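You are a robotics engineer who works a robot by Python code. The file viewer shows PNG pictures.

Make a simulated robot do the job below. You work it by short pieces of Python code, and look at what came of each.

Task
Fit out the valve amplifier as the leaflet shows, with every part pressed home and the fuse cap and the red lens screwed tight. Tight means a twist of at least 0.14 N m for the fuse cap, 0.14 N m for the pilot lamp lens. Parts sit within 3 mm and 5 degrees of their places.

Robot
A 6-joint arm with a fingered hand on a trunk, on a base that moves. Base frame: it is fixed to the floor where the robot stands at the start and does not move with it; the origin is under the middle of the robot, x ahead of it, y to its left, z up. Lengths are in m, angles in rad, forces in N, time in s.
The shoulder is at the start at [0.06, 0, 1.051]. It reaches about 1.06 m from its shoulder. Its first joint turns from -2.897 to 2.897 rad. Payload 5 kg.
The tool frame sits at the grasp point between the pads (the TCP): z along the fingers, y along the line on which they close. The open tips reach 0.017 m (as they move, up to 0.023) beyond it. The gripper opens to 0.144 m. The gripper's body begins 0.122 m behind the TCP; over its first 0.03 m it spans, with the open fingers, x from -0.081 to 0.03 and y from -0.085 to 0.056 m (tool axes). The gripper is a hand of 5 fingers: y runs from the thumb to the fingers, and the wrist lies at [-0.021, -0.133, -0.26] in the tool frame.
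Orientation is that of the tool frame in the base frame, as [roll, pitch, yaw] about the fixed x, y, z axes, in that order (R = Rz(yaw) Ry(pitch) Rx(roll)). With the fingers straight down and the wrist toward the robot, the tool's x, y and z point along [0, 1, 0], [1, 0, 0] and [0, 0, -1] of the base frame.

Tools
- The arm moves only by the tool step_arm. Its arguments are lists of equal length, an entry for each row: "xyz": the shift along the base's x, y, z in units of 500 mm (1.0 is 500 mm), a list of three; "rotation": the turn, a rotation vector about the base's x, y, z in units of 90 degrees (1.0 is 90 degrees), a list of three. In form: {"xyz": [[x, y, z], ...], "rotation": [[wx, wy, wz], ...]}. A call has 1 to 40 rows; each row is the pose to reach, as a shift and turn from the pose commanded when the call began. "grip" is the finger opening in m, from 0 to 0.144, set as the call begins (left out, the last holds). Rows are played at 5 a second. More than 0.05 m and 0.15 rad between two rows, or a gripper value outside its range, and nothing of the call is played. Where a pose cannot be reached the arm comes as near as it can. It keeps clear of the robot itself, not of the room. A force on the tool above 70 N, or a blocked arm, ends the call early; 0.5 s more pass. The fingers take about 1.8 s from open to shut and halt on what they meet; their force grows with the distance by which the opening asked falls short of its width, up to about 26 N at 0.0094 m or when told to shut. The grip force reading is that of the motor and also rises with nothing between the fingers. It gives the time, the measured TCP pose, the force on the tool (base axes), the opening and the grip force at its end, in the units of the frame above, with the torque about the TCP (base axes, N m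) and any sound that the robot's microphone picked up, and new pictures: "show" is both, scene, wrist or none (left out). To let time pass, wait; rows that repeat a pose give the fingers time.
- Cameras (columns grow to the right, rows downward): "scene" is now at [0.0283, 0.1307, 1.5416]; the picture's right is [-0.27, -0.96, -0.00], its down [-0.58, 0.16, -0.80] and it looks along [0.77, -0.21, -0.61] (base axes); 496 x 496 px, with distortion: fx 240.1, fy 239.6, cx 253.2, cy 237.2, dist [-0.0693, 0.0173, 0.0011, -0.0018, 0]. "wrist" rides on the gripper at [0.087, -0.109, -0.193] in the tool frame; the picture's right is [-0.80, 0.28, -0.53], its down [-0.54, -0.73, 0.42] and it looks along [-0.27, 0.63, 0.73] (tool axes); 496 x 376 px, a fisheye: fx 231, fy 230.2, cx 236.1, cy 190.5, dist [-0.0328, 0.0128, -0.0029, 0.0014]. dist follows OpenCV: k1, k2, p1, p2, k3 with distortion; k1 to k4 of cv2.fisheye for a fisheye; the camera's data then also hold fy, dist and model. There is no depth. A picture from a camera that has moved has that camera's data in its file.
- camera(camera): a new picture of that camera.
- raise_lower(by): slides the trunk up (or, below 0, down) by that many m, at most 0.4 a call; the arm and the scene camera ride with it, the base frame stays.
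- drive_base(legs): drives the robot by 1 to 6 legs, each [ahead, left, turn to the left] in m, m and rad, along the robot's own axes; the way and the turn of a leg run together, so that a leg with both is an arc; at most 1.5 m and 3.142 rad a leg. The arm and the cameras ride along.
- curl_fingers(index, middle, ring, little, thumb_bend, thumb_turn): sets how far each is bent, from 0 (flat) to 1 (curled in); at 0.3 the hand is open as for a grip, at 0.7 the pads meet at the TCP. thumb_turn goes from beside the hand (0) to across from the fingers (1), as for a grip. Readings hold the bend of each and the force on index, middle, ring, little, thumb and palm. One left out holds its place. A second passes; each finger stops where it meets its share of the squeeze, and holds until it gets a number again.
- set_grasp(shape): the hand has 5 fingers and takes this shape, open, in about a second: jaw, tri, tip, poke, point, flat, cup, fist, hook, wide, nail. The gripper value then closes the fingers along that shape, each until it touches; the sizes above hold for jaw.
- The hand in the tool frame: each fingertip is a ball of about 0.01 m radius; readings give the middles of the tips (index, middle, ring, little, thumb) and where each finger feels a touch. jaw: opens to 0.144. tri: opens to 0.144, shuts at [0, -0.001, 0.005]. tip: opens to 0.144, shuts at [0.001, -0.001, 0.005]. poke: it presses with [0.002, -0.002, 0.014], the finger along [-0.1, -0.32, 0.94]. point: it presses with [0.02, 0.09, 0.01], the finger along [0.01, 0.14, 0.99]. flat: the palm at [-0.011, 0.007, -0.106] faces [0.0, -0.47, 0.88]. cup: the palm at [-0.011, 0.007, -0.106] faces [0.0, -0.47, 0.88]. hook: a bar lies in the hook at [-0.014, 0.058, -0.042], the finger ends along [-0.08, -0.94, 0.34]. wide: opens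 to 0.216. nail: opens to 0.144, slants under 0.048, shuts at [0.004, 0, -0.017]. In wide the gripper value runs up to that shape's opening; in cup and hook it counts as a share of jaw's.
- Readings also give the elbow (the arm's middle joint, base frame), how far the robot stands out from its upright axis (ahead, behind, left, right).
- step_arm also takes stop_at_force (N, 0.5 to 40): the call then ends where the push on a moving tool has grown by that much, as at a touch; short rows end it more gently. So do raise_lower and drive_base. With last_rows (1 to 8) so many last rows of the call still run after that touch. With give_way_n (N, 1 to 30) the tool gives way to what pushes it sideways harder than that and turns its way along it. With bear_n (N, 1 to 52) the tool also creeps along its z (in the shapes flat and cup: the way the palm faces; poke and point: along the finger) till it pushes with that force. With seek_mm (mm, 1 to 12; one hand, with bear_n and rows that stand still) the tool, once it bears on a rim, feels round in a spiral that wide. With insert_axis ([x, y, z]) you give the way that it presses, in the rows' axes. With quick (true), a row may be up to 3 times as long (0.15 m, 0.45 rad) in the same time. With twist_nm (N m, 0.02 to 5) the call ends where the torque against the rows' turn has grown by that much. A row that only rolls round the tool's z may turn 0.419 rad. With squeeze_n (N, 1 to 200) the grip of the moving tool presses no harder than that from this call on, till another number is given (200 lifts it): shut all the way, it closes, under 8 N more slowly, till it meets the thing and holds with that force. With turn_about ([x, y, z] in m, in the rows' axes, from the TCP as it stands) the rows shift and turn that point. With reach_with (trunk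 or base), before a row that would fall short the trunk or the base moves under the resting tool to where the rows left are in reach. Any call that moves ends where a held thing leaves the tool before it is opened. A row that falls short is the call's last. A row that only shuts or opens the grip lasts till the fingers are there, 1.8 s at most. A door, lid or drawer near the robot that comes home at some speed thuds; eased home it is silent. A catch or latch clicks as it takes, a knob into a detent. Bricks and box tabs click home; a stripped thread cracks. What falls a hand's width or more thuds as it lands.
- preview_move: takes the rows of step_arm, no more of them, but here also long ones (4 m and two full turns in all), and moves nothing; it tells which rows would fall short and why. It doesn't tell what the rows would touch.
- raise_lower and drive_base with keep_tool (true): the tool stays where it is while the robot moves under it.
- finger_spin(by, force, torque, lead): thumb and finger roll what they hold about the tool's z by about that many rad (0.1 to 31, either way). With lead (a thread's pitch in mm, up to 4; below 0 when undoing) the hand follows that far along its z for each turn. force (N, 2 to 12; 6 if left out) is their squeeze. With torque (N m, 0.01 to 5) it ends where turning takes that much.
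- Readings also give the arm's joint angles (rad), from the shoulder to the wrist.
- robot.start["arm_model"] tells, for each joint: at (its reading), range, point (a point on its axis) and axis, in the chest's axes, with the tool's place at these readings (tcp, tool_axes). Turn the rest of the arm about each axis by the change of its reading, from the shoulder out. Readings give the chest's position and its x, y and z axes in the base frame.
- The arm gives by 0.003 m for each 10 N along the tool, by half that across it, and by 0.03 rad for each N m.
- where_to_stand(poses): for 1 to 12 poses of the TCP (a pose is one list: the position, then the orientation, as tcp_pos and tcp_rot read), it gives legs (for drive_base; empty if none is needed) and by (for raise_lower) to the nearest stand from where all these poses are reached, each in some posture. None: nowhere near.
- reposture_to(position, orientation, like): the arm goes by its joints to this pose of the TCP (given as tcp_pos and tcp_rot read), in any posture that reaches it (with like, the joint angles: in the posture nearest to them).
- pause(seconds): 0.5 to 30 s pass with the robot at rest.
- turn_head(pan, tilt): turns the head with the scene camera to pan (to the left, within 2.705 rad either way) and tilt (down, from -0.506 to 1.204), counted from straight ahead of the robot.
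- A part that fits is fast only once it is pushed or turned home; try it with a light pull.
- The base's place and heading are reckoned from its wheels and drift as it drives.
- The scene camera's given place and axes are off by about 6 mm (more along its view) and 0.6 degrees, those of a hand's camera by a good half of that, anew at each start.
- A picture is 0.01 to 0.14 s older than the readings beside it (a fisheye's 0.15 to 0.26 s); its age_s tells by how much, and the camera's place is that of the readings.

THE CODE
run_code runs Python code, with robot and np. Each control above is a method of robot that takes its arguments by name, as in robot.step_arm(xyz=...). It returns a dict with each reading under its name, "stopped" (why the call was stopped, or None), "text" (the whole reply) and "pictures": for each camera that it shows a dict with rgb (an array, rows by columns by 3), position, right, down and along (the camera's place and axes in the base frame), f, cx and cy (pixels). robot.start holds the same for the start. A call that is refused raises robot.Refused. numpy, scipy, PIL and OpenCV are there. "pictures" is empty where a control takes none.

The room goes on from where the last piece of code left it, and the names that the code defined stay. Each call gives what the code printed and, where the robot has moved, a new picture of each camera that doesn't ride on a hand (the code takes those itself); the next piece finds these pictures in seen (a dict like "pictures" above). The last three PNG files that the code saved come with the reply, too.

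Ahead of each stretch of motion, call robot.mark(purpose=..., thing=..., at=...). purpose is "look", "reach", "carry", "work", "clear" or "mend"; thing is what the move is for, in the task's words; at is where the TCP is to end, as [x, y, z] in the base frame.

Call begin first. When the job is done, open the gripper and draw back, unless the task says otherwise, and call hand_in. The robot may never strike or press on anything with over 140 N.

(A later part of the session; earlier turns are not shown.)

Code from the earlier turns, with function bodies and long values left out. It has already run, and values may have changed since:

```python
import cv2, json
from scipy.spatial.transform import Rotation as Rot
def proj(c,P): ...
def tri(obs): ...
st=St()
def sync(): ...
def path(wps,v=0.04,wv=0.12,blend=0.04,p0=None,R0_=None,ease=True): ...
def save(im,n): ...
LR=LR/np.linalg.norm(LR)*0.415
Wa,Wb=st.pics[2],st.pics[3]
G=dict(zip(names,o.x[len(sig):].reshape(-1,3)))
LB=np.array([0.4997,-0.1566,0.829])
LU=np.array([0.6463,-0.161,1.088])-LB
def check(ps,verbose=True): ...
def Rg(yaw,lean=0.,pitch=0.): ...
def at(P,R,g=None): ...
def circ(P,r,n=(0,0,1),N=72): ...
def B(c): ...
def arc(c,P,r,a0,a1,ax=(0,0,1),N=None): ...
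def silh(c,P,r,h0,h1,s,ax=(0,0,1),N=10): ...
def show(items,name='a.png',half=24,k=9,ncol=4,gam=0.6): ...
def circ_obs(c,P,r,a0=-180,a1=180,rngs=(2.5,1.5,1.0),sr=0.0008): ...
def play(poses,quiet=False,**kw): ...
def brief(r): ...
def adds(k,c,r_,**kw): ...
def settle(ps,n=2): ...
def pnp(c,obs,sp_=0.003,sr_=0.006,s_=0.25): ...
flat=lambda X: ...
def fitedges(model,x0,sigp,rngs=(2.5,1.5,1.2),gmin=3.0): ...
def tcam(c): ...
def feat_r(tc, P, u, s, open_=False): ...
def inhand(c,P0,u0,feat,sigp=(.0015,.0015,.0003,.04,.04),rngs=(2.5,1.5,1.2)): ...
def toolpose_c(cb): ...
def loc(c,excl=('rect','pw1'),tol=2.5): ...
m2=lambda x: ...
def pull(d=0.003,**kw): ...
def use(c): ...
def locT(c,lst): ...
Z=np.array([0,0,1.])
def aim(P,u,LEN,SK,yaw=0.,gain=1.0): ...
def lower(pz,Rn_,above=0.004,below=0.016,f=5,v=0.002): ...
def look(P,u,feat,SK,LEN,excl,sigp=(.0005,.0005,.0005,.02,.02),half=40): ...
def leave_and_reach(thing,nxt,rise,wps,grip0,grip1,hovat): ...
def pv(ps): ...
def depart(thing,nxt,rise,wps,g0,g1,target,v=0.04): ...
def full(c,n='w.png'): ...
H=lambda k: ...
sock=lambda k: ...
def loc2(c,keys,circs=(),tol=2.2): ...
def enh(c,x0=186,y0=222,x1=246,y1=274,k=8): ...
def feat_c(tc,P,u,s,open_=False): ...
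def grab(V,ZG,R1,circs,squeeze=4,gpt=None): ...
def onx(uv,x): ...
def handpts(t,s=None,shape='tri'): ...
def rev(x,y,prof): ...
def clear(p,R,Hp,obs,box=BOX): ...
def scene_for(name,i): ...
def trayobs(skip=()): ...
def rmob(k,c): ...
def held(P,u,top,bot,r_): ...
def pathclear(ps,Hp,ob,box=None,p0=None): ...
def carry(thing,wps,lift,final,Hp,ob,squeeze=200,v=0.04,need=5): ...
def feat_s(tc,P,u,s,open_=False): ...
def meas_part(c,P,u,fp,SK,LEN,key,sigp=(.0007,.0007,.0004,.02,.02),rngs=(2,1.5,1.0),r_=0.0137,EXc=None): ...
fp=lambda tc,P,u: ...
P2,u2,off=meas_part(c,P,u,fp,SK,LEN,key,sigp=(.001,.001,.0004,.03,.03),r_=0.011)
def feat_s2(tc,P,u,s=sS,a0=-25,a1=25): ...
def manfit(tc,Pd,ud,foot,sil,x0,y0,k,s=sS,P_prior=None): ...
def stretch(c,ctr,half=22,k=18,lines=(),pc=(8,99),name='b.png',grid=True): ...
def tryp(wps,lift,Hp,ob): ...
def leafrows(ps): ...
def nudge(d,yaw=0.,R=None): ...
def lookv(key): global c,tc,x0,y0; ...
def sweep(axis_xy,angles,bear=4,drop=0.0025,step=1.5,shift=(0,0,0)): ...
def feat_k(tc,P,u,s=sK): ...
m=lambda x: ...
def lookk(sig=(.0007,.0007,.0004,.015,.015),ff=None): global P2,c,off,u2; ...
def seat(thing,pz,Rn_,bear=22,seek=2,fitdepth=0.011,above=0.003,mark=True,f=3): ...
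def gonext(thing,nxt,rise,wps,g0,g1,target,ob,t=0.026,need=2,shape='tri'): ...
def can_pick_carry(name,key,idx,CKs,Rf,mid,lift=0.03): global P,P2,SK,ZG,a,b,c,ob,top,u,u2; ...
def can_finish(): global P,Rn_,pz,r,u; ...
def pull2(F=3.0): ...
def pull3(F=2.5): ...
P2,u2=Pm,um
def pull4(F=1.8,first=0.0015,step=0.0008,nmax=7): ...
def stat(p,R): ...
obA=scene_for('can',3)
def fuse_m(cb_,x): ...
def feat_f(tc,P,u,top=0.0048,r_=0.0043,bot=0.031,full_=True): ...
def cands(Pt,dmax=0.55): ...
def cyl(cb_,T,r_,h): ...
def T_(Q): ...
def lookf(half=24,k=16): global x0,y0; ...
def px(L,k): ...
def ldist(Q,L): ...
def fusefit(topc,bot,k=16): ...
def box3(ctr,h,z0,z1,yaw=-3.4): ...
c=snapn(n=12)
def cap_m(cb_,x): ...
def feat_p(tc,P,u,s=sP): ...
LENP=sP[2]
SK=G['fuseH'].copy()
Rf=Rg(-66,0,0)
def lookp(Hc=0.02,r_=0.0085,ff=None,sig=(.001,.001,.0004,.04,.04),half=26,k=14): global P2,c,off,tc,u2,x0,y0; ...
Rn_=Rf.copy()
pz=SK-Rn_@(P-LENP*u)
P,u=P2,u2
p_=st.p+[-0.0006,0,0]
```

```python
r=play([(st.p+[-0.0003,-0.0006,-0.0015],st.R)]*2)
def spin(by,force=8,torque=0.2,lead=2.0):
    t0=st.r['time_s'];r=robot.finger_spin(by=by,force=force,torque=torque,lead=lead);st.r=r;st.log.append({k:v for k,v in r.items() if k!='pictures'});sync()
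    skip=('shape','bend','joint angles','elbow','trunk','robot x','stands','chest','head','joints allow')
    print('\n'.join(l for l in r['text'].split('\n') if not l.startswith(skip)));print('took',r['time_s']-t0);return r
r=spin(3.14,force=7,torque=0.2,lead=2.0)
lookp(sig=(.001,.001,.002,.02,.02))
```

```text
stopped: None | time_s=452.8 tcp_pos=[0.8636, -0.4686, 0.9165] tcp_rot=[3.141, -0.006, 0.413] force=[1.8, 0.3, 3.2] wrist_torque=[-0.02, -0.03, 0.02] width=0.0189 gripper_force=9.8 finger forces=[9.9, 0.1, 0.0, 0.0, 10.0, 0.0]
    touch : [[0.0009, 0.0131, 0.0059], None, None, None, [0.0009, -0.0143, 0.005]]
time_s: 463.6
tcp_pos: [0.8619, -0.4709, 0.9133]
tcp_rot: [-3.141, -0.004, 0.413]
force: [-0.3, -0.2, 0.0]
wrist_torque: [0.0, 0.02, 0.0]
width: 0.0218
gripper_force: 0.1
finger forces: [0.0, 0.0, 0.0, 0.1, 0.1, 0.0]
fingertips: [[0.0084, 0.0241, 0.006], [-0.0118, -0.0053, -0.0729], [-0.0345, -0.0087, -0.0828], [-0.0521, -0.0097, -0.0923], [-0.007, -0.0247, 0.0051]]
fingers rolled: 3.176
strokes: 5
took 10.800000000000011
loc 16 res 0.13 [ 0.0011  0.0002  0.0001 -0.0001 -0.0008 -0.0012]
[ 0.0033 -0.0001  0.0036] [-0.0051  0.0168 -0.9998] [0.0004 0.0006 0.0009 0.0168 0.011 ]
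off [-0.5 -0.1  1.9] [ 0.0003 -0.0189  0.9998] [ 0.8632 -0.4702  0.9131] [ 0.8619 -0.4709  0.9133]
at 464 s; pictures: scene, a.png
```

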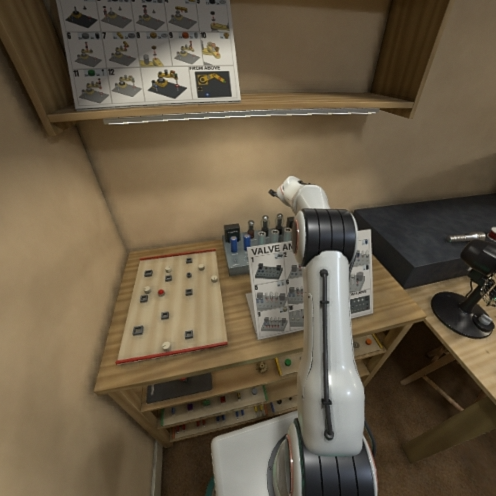

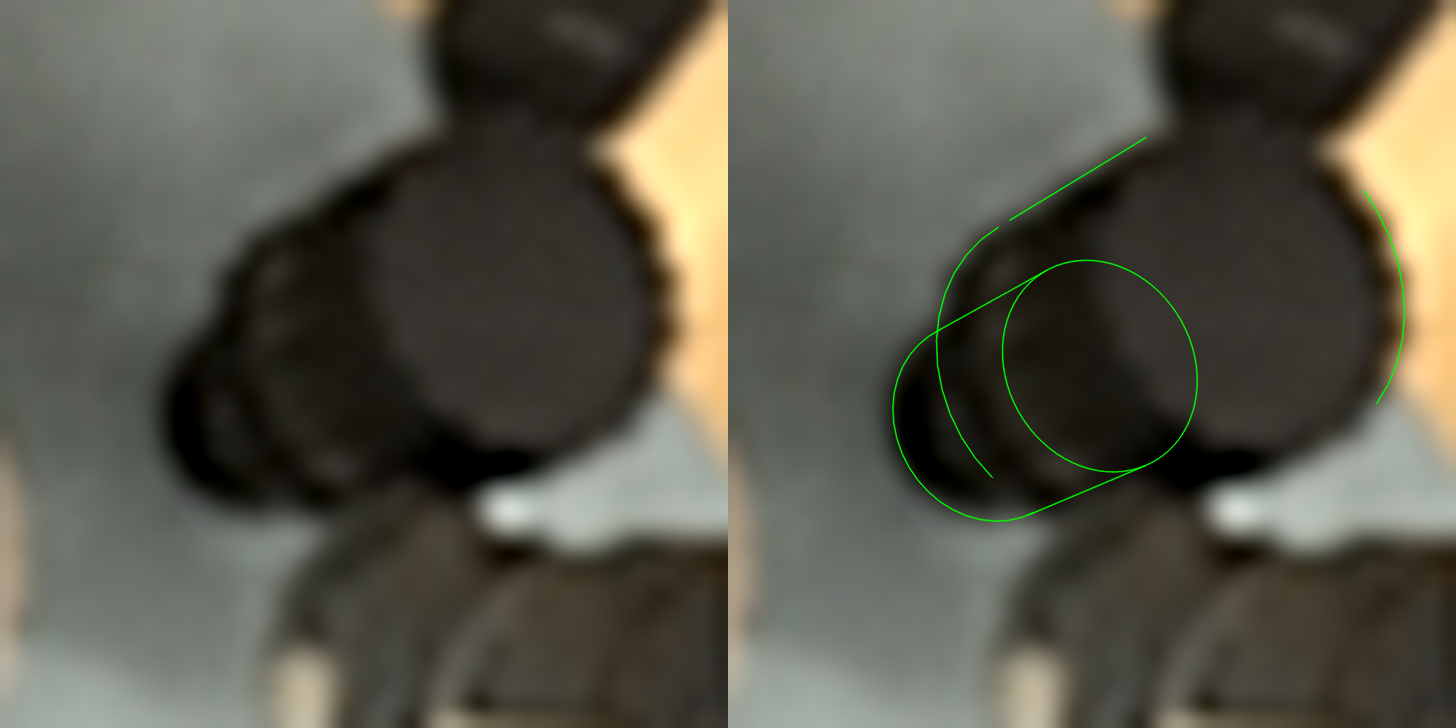

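```python
P,u=P2,u2
r=play([(st.p+st.R@[0.0021,0.0003,0],st.R)]*2)
r=spin(9.4,force=8,torque=0.2,lead=2.0)
P=P+[-0.0021,-0.0003,0];lookp(sig=(.001,.001,.002,.02,.02))
```

```text
stopped: None | time_s=464.5 tcp_pos=[0.8652, -0.4704, 0.9138] tcp_rot=[-3.141, -0.004, 0.413] force=[-0.3, -0.1, 0.7] wrist_torque=[-0.01, 0.0, 0.02] width=0.032 gripper_force=0.0 finger forces=[0.0, 0.1, 0.1, 0.0, 0.1, 0.1]
time_s: 493.2
tcp_pos: [0.8655, -0.4691, 0.9107]
tcp_rot: [-3.141, -0.004, 0.413]
force: [-1.0, -0.4, -0.3]
mean force: [-0.42, 0.21, -0.06]
wrist_torque: [0.04, 0.01, -0.01]
width: 0.031
gripper_force: 0.1
finger forces: [0.0, 0.0, 0.1, 0.1, 0.0, 0.1]
fingertips: [[0.006, 0.0241, 0.0063], [-0.0121, -0.0057, -0.0734], [-0.0356, -0.0076, -0.0844], [-0.0521, -0.0091, -0.093], [-0.005, -0.0271, 0.0042]]
fingers rolled: 9.39
strokes: 13
took 28.69999999999999
loc 15 res 0.12 [ 0.0005 -0.0002 -0.     -0.0004 -0.0003 -0.0007]
[ 0.0014 -0.0011  0.0032] [-0.0088  0.027  -0.9996] [0.0004 0.0006 0.0009 0.0167 0.0111]
off [-0.6 -1.2  4.3] [ 0.0014 -0.0291  0.9996] [ 0.8655 -0.4696  0.9102] [ 0.8655 -0.4691  0.9107]
at 493 s; pictures: scene, a.png
```

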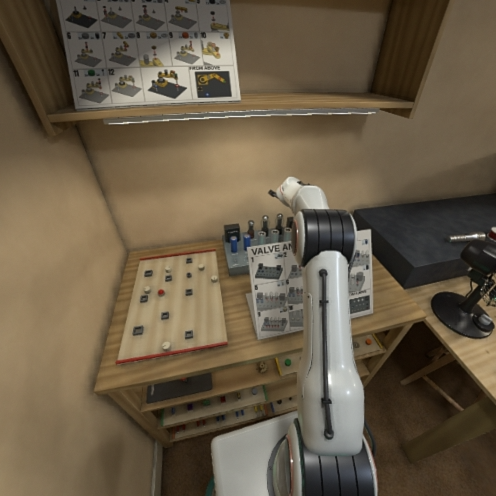

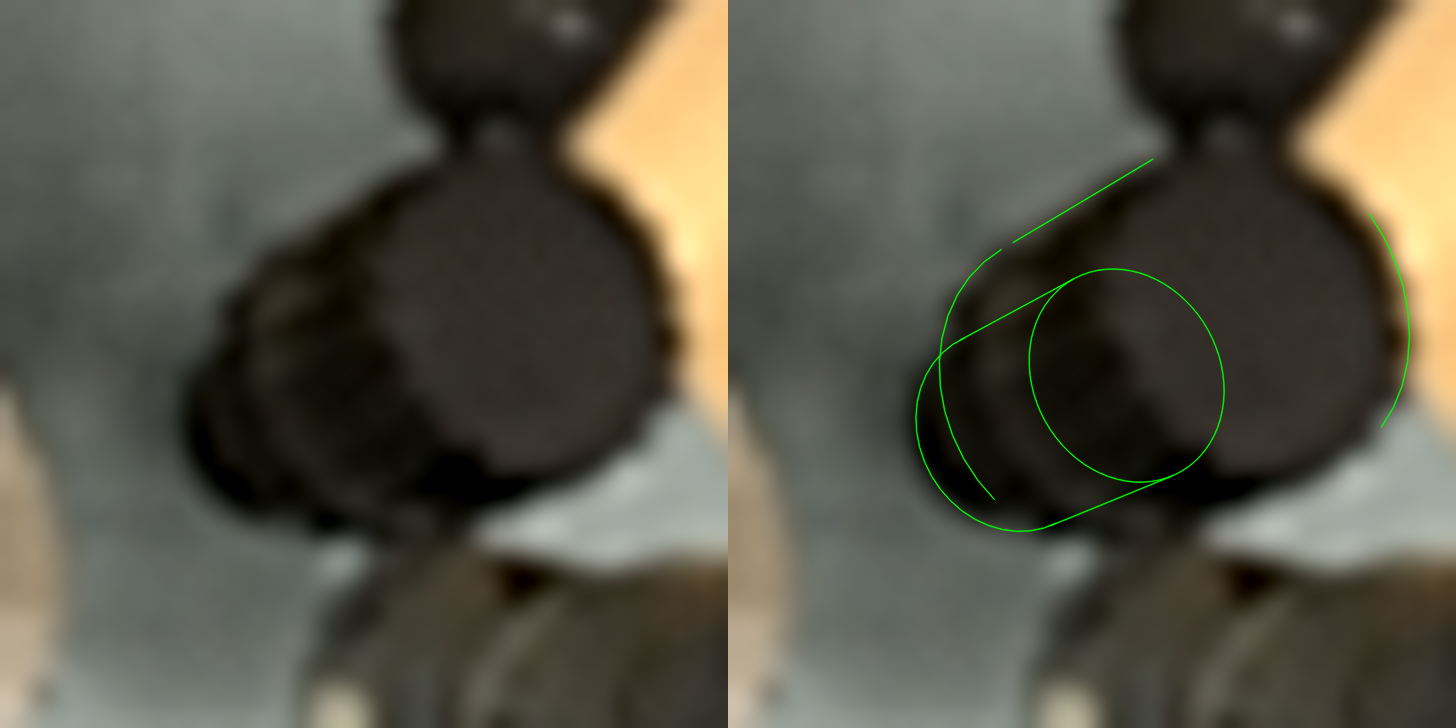

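```python
P,u=P2,u2
r=spin(9.4,force=8,torque=0.2,lead=2.5)
lookp(sig=(.001,.001,.002,.02,.02))
```

```text
time_s: 560.6
tcp_pos: [0.8556, -0.4631, 0.9051]
tcp_rot: [-3.132, 0.015, 0.055]
force: [0.8, -0.8, -0.9]
mean force: [-0.72, 0.1, -0.16]
wrist_torque: [0.0, 0.04, -0.02]
width: 0.0326
gripper_force: 0.0
finger forces: [0.2, 0.0, 0.1, 0.1, 0.0, 0.0]
fingertips: [[-0.0001, 0.0276, 0.0059], [-0.0121, -0.0064, -0.0677], [-0.0348, -0.0104, -0.0781], [-0.0518, -0.0111, -0.0878], [-0.0002, -0.0266, 0.0041]]
fingers rolled: 6.091
strokes: 9
took 67.40000000000003
loc 11 res 0.19 [ 0.0006  0.0001  0.0004  0.0001 -0.0001 -0.0001]
[ 0.0021 -0.0009  0.0037] [-0.0125  0.0261 -0.9996] [0.0006 0.0009 0.0011 0.0198 0.0193]
off [ 7.3 -7.5  9.2] [ 0.0034 -0.0365  0.9993] [ 0.8564 -0.4628  0.9058] [ 0.8556 -0.4631  0.9051]
at 561 s; pictures: scene, a.png
```

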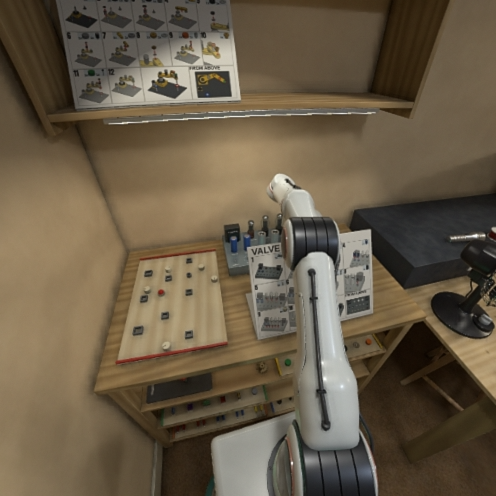

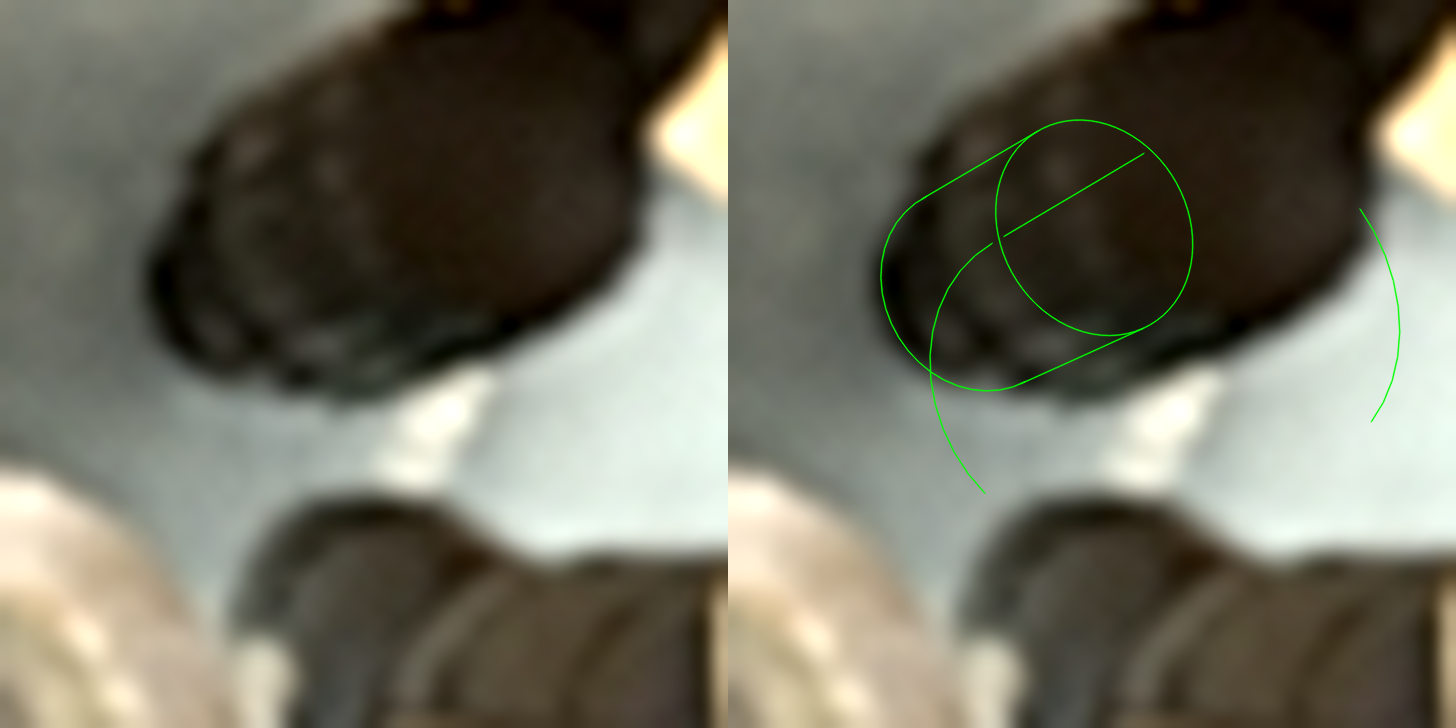

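```python
print(r['text']);print({k:v for k,v in r.items() if k not in('text','pictures')})
full(c)
cb=B(c)
x,e=fitedges(lambda x:[(cb,q) for q in [arc(cb,np.array(x[:3]),0.0128,-275,-190),silh(cb,np.array(x[:3]),0.0128,-0.023,-0.003,-1,Z,6),silh(cb,np.array(x[:3]),0.0128,-0.023,-0.003,1,Z,6),arc(cb,np.array(x[:3])-[0,0,0.0253],0.0128,-85,-50),arc(cb,np.array(x[:3])-[0,0,0.0253],0.0128,45,85)]],[SK[0],SK[1],0.913],[.0004,.0004,.003]);print(x,e)
stretch(cb,SK+[0,0,0.005],half=28,k=14,lines=cyl(cb,np.array(x[:3]),0.0128,0.0253)+[arc(cb,SK-[0,0,0.02],0.0085,-90,90)],pc=(1,99))[:3]
```

```text
time_s: 560.6
tcp_pos: [0.8556, -0.4631, 0.9051]
tcp_rot: [-3.132, 0.015, 0.055]
force: [0.8, -0.8, -0.9]
mean force: [-0.72, 0.1, -0.16]
wrist_torque: [0.0, 0.04, -0.02]
width: 0.0326
gripper_force: 0.0
shape: tip
bend: [0.6, 0.93, 0.95, 0.96, 0.6, 1.0]
finger forces: [0.2, 0.0, 0.1, 0.1, 0.0, 0.0]
fingertips: [[-0.0001, 0.0276, 0.0059], [-0.0121, -0.0064, -0.0677], [-0.0348, -0.0104, -0.0781], [-0.0518, -0.0111, -0.0878], [-0.0002, -0.0266, 0.0041]]
joint angles: [0.241, 0.857, 0.0, 1.012, -1.061, 1.381, 1.121]
elbow: [0.4371, -0.2382, 1.2511]
trunk travel left (down, up): [-0.46, 0.13]
robot x, y, heading: [0.0904, -0.1681, 0.001]
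stands out: [0.864, 0.319, 0.319, 0.359]
chest position: [0.0941, -0.1693, 1.0498]
chest axes: [[1.0, 0.0025, -0.0017], [-0.0025, 1.0, 0.0003], [0.0017, -0.0003, 1.0]]
head pan, tilt: [-0.272, 0.651]
fingers rolled: 6.091
strokes: 9
{'stopped': None, 'time_s': 560.6, 'tcp_pos': [0.8556, -0.4631, 0.9051], 'tcp_rot': [-3.132, 0.015, 0.055], 'force': [0.8, -0.8, -0.9], 'mean force': [-0.72, 0.1, -0.16], 'wrist_torque': [0.0, 0.04, -0.02], 'width': 0.0326, 'gripper_force': 0.0, 'shape': 'tip', 'bend': [0.6, 0.93, 0.95, 0.96, 0.6, 1.0], 'finger forces': [0.2, 0.0, 0.1, 0.1, 0.0, 0.0], 'fingertips': [[-0.0001, 0.0276, 0.0059], [-0.0121, -0.0064, -0.0677], [-0.0348, -0.0104, -0.0781], [-0.0518, -0.0111, -0.0878], [-0.0002, -0.0266, 0.0041]], 'joint angles': [0.241, 0.857, 0.0, 1.012, -1.061, 1.381, 1.121], 'elbow': [0.4371, -0.2382, 1.2511], 'trunk travel left (down, up)': [-0.46, 0.13], 'robot x, y, heading': [0.0904, -0.1681, 0.001], 'stands out': [0.864, 0.319, 0.319, 0.359], 'chest position': [0.0941, -0.1693, 1.0498], 'chest axes': [[1.0, 0.0025, -0.0017], [-0.0025, 1.0, 0.0003], [0.0017, -0.0003, 1.0]], 'head pan, tilt': [-0.272, 0.651], 'fingers rolled': 6.091, 'strokes': 9}
[ 0.866  -0.4682  0.9139] [0.0002 0.0003 0.0005]
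at 561 s; pictures: w.png, b.png
```

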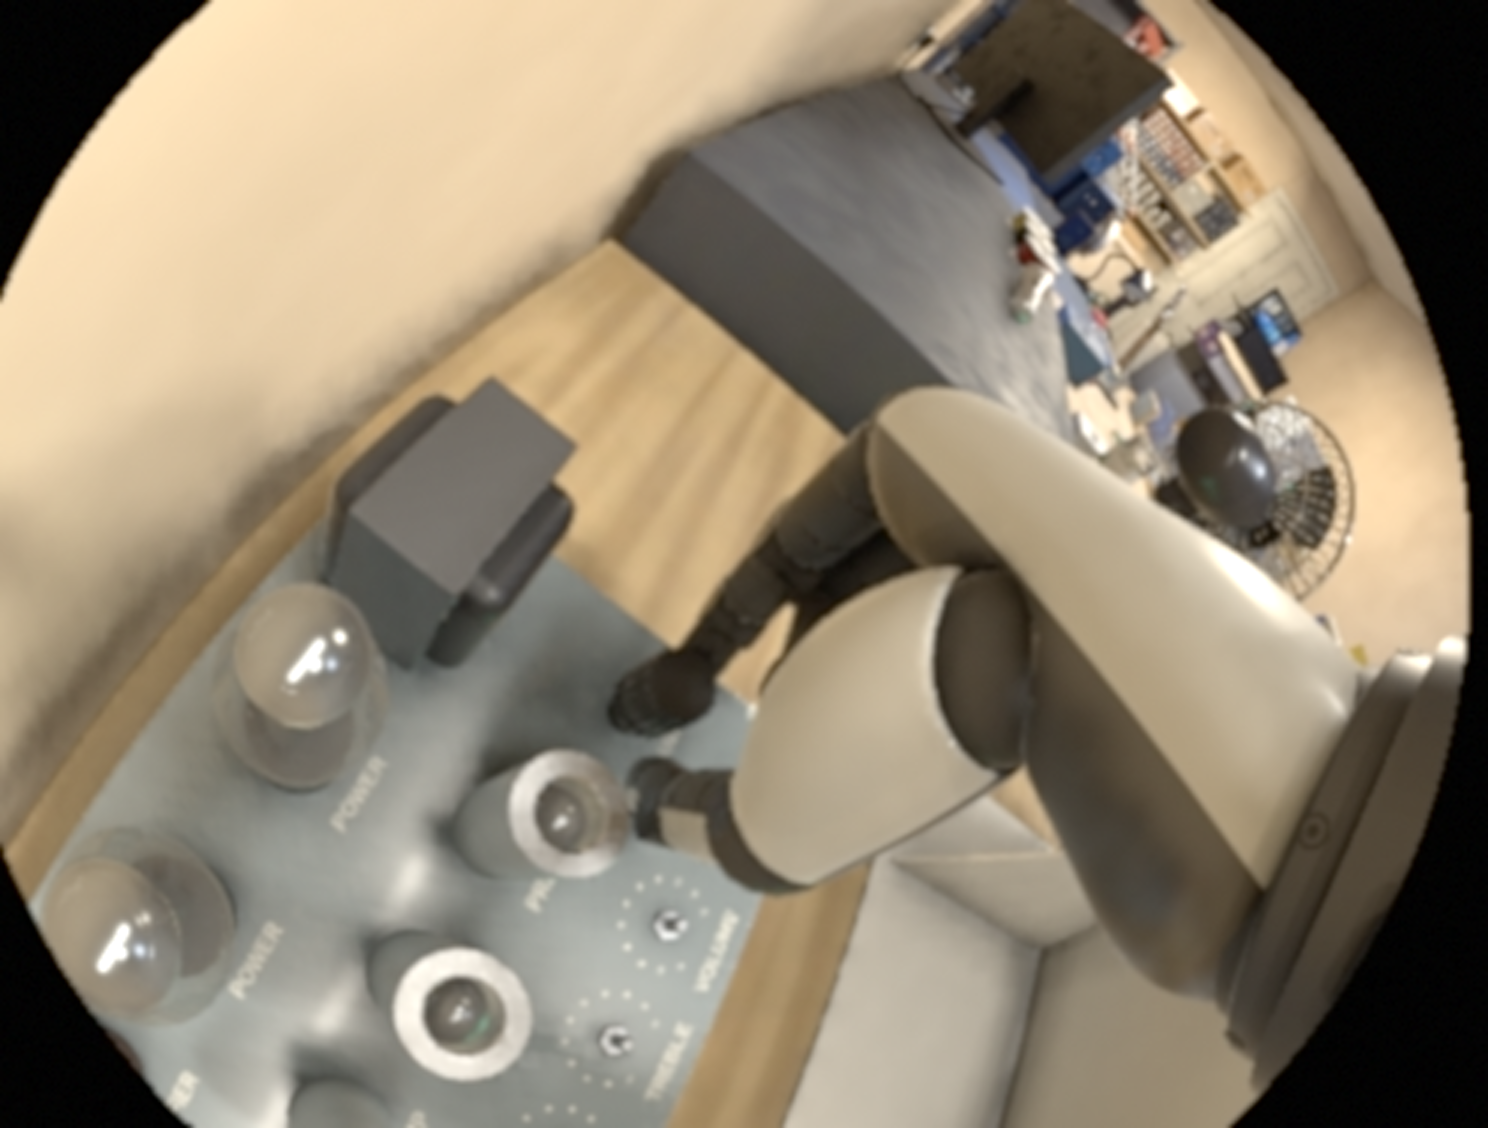

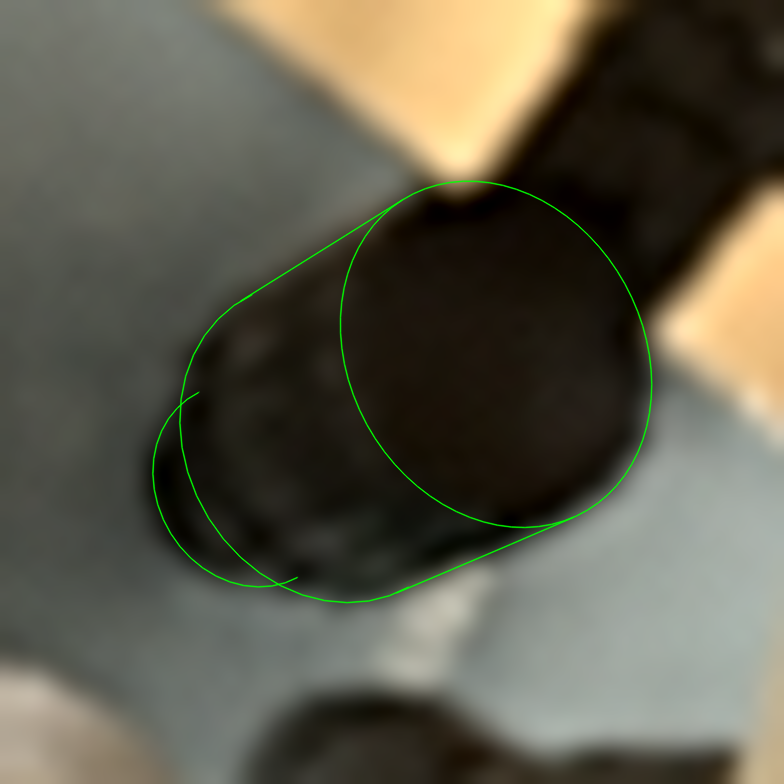

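```python
for kk in('pre3','pre2'):
    uv,rr,it=circ_obs(c,np.r_[sock(kk)[:2],0.9395],0.0161);print(kk,it[1],sock(kk),rr)
CT_=np.array([0.8658,-0.4685,0.9139])
use(c);Rt=Rg(-56,0,0);gt2=np.array([0.0008,-0.0008,0.005]);tg=at(CT_-[0,0,0.008],Rt,gt2)
for y_ in(-52,-56,-70,-78,-82): print(y_,clear(at(CT_-[0,0,0.008],Rg(y_,0,0),gt2)[0],Rg(y_,0,0),handpts(0.026,0.027,'tip'),obA),clear(at(CT_-[0,0,0.008],Rg(y_,0,0),gt2)[0],Rg(y_,0,0),handpts(0.021,0.023,'tip'),obA))
mid=at(CT_-[0,0,0.009],Rg(-78,0,0),gt2)
ps=settle(path([mid,tg],v=0.005,wv=0.1,blend=0.001,ease=False),2)
capob={'cap':rev(*CT_[:2],[(.888,.0128),(.914,.0128),(.9145,0)])};print(pathclear(ps,handpts(0.0276,0.0266,'tip'),capob,{}),pathclear(ps,handpts(0.0276,0.0266,'tip'),obA));assert check(ps)
robot.mark(purpose='mend',thing='fuse cap',at=list(map(float,tg[0])))
r=play(ps,grip=0.036);print(r['fingertips'])
P=gt2.copy();u=np.array([0,0,-1.]);lookp(sig=(.002,.002,.0005,.002,.002));print('cap in tool',T_(CT_-[0,0,0.0078]))
```

```text
pre3 [ 0.8886 -0.4028  0.9395] [ 0.888  -0.4024  0.8853] 0.016190036891767297
pre2 [ 0.8906 -0.3449  0.9395] [ 0.8903 -0.3446  0.8853] 0.016176822642753257
-52 (np.float64(0.008629000359098398), 'trR') (np.float64(0.010959309995862823), 'trR')
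-56 (np.float64(0.01143570512769206), 'trR') (np.float64(0.013269825137914137), 'trR')
-70 (np.float64(0.014351268097149443), 'pre3') (np.float64(0.01505819379245396), 'pre3')
-78 (np.float64(0.008353481459739463), 'pre3') (np.float64(0.00957335731148568), 'pre3')
-82 (np.float64(0.005522264887277731), 'pre3') (np.float64(0.007013082742067826), 'pre3')
(np.float64(1.3), 'cap', 0) (np.float64(5.9), 'pre3', 0)
n=9 leaf 0.071 wall 0.071 shelf 0.149 ikerr 0.0000 dqmax 0.09 qend [ 0.32  0.7   0.    1.27 -0.81  0.84  0.8 ] ['every row is in reach']
stopped: None | time_s=562.5 tcp_pos=[0.866, -0.4712, 0.9101] tcp_rot=[3.139, 0.003, 0.595] force=[0.0, -0.1, -0.6] mean force=[0.19, 0.54, -0.16] wrist_torque=[-0.02, -0.04, -0.01] width=0.0327 gripper_force=0.0 finger forces=[0.0, 0.0, 0.1, 0.1, 0.0, 0.1]
[[0.0003, 0.0279, 0.0061], [-0.0129, -0.0059, -0.0675], [-0.0348, -0.0104, -0.0781], [-0.0516, -0.0123, -0.0876], [0.0004, -0.0303, 0.0055]]
loc 23 res 0.15 [ 0.0005 -0.0001  0.0006 -0.001  -0.0002 -0.0038]
[ 0.0022 -0.0025  0.005 ] [ 0.0001  0.0002 -1.    ] [0.0002 0.0003 0.0005 0.002  0.002 ]
off [-0.6 -0.4  5.1] [0.0005 0.005  1.    ] [ 0.8658 -0.4714  0.9112] [ 0.866  -0.4712  0.9101]
cap in tool [[ 0.0016 -0.0025  0.0051]]
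at 563 s; pictures: scene, a.png
```

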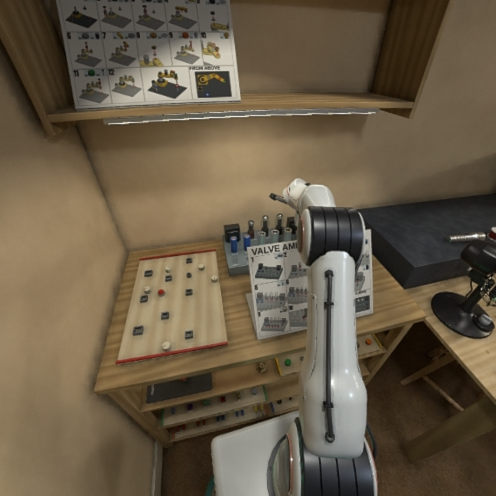

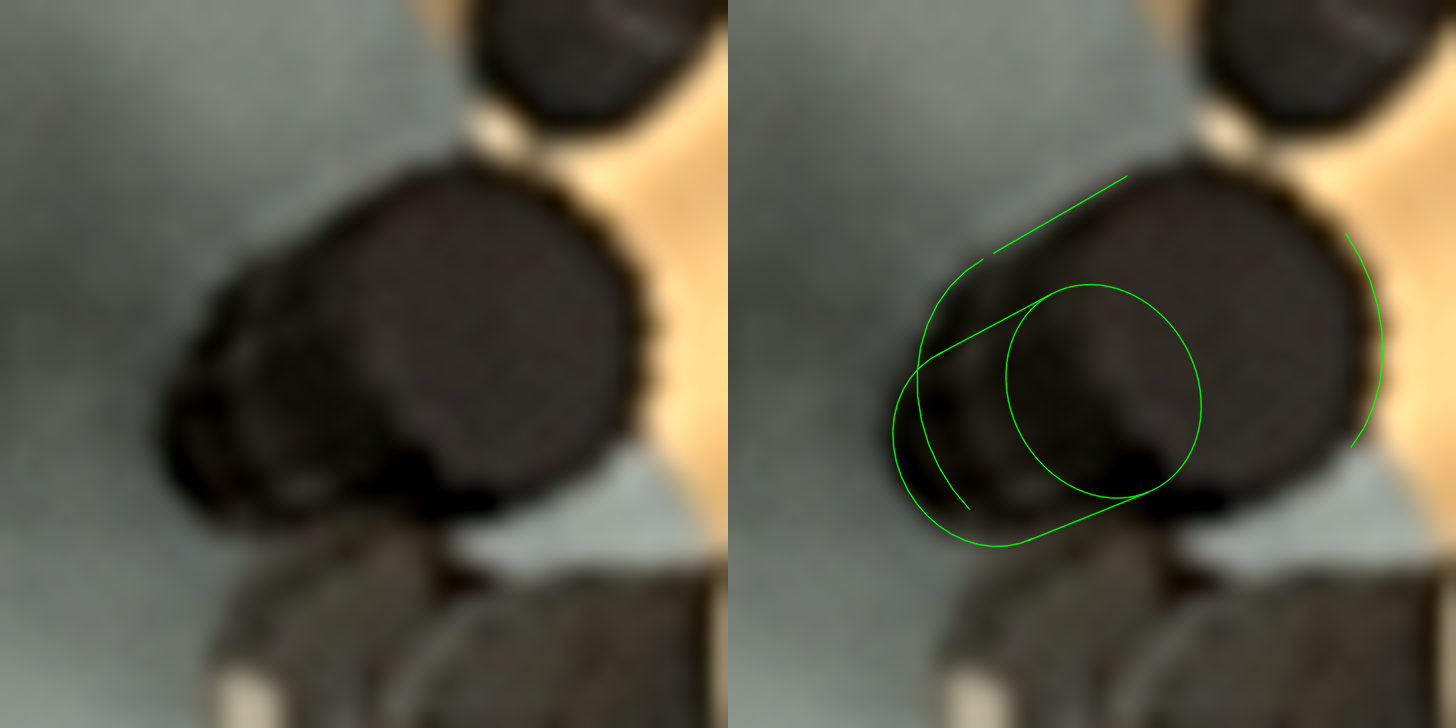

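```python
robot.mark(purpose='work',thing='fuse cap',at=list(map(float,st.p)))
r=play([(st.p+st.R@[0.0012,-0.0012,0],st.R)]*3,grip=0.0,squeeze_n=200);print(r['fingertips'])
def torq(n=6):
    T=[]
    for i in range(n):
        q=robot.camera(camera='wrist')
        if 'wrist_torque' in q: T.append(q['wrist_torque']+q['force'])
    return np.mean(T,0).round(3) if T else None
print(torq())
def turn(A,deg,step=1.5,**kw):
    A=np.r_[A[:2],0];n=max(1,int(np.ceil(abs(deg)/step)));ps=[]
    for i in range(1,n+1):
        Rz=Rot.from_euler('z',deg*i/n,degrees=True).as_matrix();ps.append((A+Rz@(st.p-A),Rz@st.R))
    r=play(ps+[ps[-1]],quiet=True,**kw);print('yaw',round(np.degrees(r['tcp_rot'][2])-90,1),'tq',r['wrist_torque'],'F',r['force'],r['stopped'],r.get('heard'),r['fingertips'][0],r['fingertips'][4],r['touch'][0],r['touch'][4]);return r
r=turn(CT_,-8,twist_nm=0.2);print(torq())
```

```text
stopped: None | time_s=563.6 tcp_pos=[0.8634, -0.4689, 0.9097] tcp_rot=[3.14, 0.002, 0.593] force=[-4.6, -1.0, 0.1] mean force=[-1.24, 0.18, 0.07] wrist_torque=[-0.08, -0.01, -0.14] width=0.0226 gripper_force=25.9 finger forces=[20.2, 0.0, 0.0, 0.0, 22.7, 0.0]
    touch : [[0.0024, 0.0135, 0.0063], None, None, None, [0.0007, -0.0135, 0.0035]]
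[[0.0033, 0.02, 0.0057], [-0.012, -0.0054, -0.0714], [-0.0352, -0.0098, -0.0818], [-0.0515, -0.0112, -0.0913], [-0.0006, -0.0221, 0.0038]]
None
yaw -63.8 tq [0.0, 0.02, 0.1] F [-0.4, 0.8, 0.0] None None [0.0021, 0.0201, 0.0053] [-0.002, -0.022, 0.0041] [0.0011, 0.013, 0.0051] [-0.0008, -0.0144, 0.0032]
None
at 566 s; pictures: scene
```

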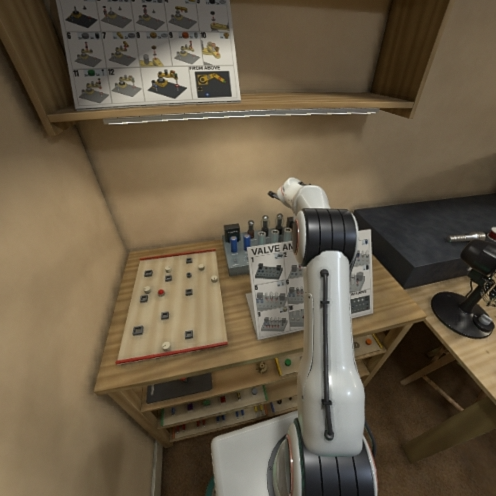

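```python
for i in range(4):
    tq=st.r['wrist_torque'][2]
    if tq>=0.21 or np.degrees(st.r['tcp_rot'][2])-90<-78: break
    r=turn(CT_,-4,step=1.4,twist_nm=max(0.05,0.25-tq))
    if r['stopped']: break
```

```text
yaw -67.6 tq [0.0, -0.02, 0.26] F [-0.6, 0.7, 0.1] None None [0.0022, 0.0195, 0.0051] [-0.002, -0.022, 0.0041] [0.0007, 0.0131, 0.0062] [-0.0016, -0.0132, 0.0041]
at 567 s; pictures: scene
```

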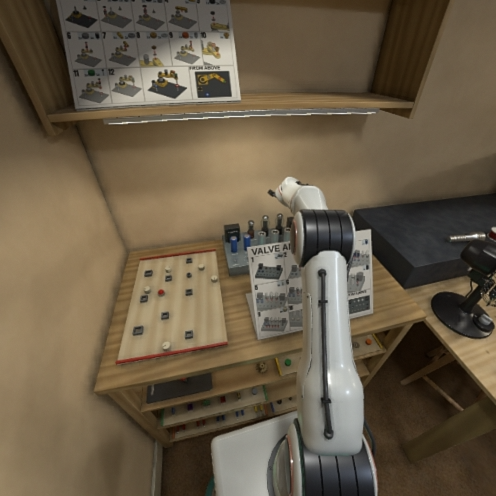

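```python
q=robot.pause(seconds=0.5);print(q['wrist_torque'],q['force'],q.get('heard'))
Lc=LB+0.5*LR+0.4*LU;o=[]
for n in list(globals()):
    v=globals()[n]
    if isinstance(v,dict) and 'rgb' in v and 'position' in v and 'cam' in v and np.linalg.norm(v['position'])>0.6:
        uv=proj(v,Lc)[0];d=np.linalg.norm(v['position']-Lc)
        if 0<uv[0]<496 and 0<uv[1]<v['rgb'].shape[0] and v['position'][0]<Lc[0]-0.05: o.append((round(d,2),n,uv.round()))
print(sorted(o,key=lambda a:a[0]))
SH=[np.array([G[f'd{i}_{j}'] for j in range(11)]) for i in range(4)]
def cfit(Q):
    A=np.c_[2*Q[:,:2],np.ones(len(Q))];s_=np.linalg.lstsq(A,(Q[:,:2]**2).sum(1),rcond=None)[0];return np.r_[s_[:2],Q[:,2].mean()]
SH=[cfit(Q) for Q in SH];SH.append(SH[3]+(SH[3]-SH[0])/3);print(np.array(SH))
cs=cands(SH[1]+[0,0,0.01],0.5);print([(round(d,2),(B(v)['position']-SH[1]).round(2)) for d,v in cs])
show([(B(v),SH[1]+[0,0,0.005],[]) for d,v in cs[:15]],half=12,k=13,ncol=5,gam=1.0)
```

```text
[0.02, -0.03, 0.24] [-0.1, 1.7, 0.0] None
[(np.float64(0.44), 'Wb', array([160., 288.])), (np.float64(0.52), 'W0', array([210., 204.])), (np.float64(0.52), 'Wa', array([244., 282.])), (np.float64(0.81), 's', array([316., 293.])), (np.float64(0.81), 'S2', array([316., 293.])), (np.float64(0.81), 'S3', array([316., 293.])), (np.float64(0.81), 'S4', array([316., 293.])), (np.float64(0.81), 'S6', array([316., 293.])), (np.float64(0.81), 'S7', array([316., 293.])), (np.float64(0.81), 'Sa', array([316., 293.])), (np.float64(0.82), 'S5', array([316., 293.])), (np.float64(0.94), 'S0', array([345., 264.])), (np.float64(0.94), 'S1', array([345., 264.]))]
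[[ 0.8252 -0.2106  0.8736]
 [ 0.8234 -0.2585  0.8736]
 [ 0.8217 -0.3063  0.8736]
 [ 0.8199 -0.3543  0.8736]
 [ 0.8182 -0.4022  0.8736]]
[(np.float64(0.27), array([-0.09, -0.04,  0.26])), (np.float64(0.29), array([ 0.06, -0.02,  0.29])), (np.float64(0.29), array([0.07, 0.05, 0.29])), (np.float64(0.3), array([0.08, 0.13, 0.27])), (np.float64(0.43), array([-0.13,  0.31,  0.28])), (np.float64(0.49), array([-0.21,  0.38,  0.25]))]
at 568 s; pictures: scene, a.png
```

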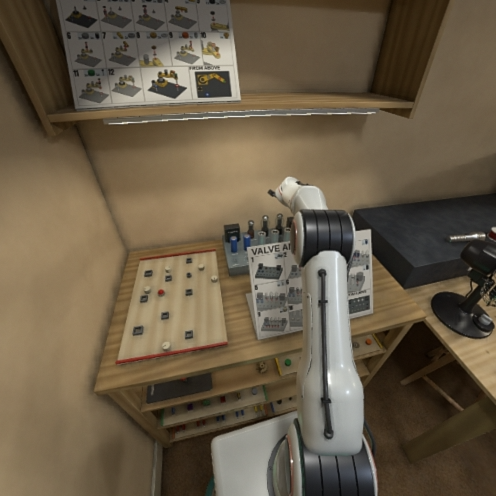

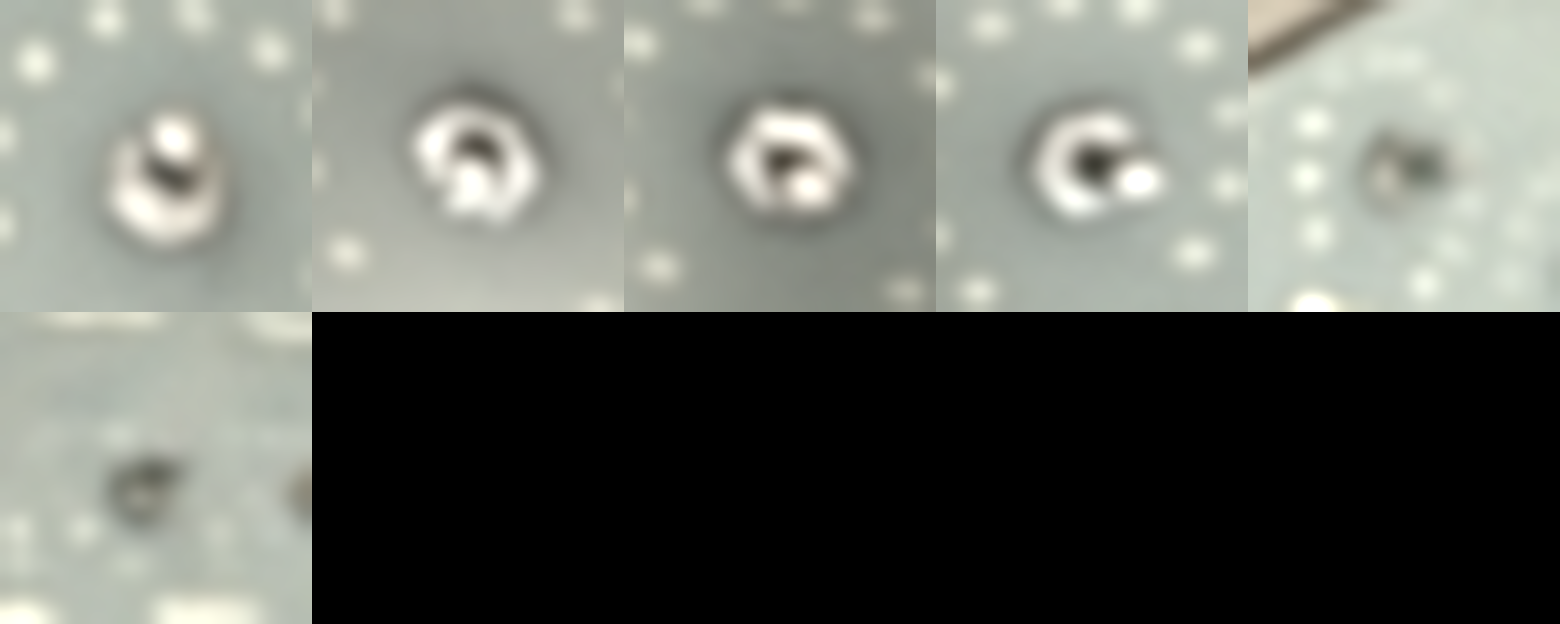

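```python
obs_=[]
for (d,v),(X,Y) in zip(cs[:4],[(172,135),(468-312,187),(808-624,188),(1138-936,180)]):
    cb_=B(v);uv=proj(cb_,SH[1]+[0,0,0.005])[0];xx,yy=int(uv[0]-12),int(uv[1]-12);obs_.append((cb_,np.array([xx+(X+.5)/13-.5,yy+(Y+.5)/13-.5])))
print(tri(obs_),SH[1])
hS=tri(obs_)[0][2]-SH[1][2]
show([(B(cs[j][1]),SH[i]+[0,0,0.005],[circ(SH[i]+[0,0,hS],0.003),circ(SH[i]+[0,0,0.002],0.006)]) for j in(0,2,3) for i in range(5)],half=12,k=11,ncol=5,gam=1.0)
cb_=Wb;print(proj(cb_,LB),proj(cb_,LB+LR),proj(cb_,LB+LU),proj(cb_,LB+LR+LU))
W_,H_=1500,int(1500*np.linalg.norm(LU)/np.linalg.norm(LR))
aa,bb=np.meshgrid(np.linspace(0,1,W_),np.linspace(1,0,H_));Q=LB+aa.reshape(-1,1)*LR+bb.reshape(-1,1)*LU;uv=proj(cb_,Q).reshape(H_,W_,2).astype(np.float32)
im=cb_.get('f32',cb_['rgb'].astype(np.float32));im=im+1.0*(im-cv2.GaussianBlur(im,(0,0),1.2));save(np.clip(cv2.remap(im,uv[...,0],uv[...,1],cv2.INTER_LANCZOS4),0,255).astype(np.uint8),'b.png')
```

```text
(array([ 0.8235, -0.2583,  0.8866]), [0.12, 0.49, 0.22, 0.21]) [ 0.8234 -0.2585  0.8736]
[[ 59.7821 259.1134]] [[215.0811 346.0247]] [[ 96.5935 143.2012]] [[309.8352 285.2597]]
at 568 s; pictures: a.png, b.png
```

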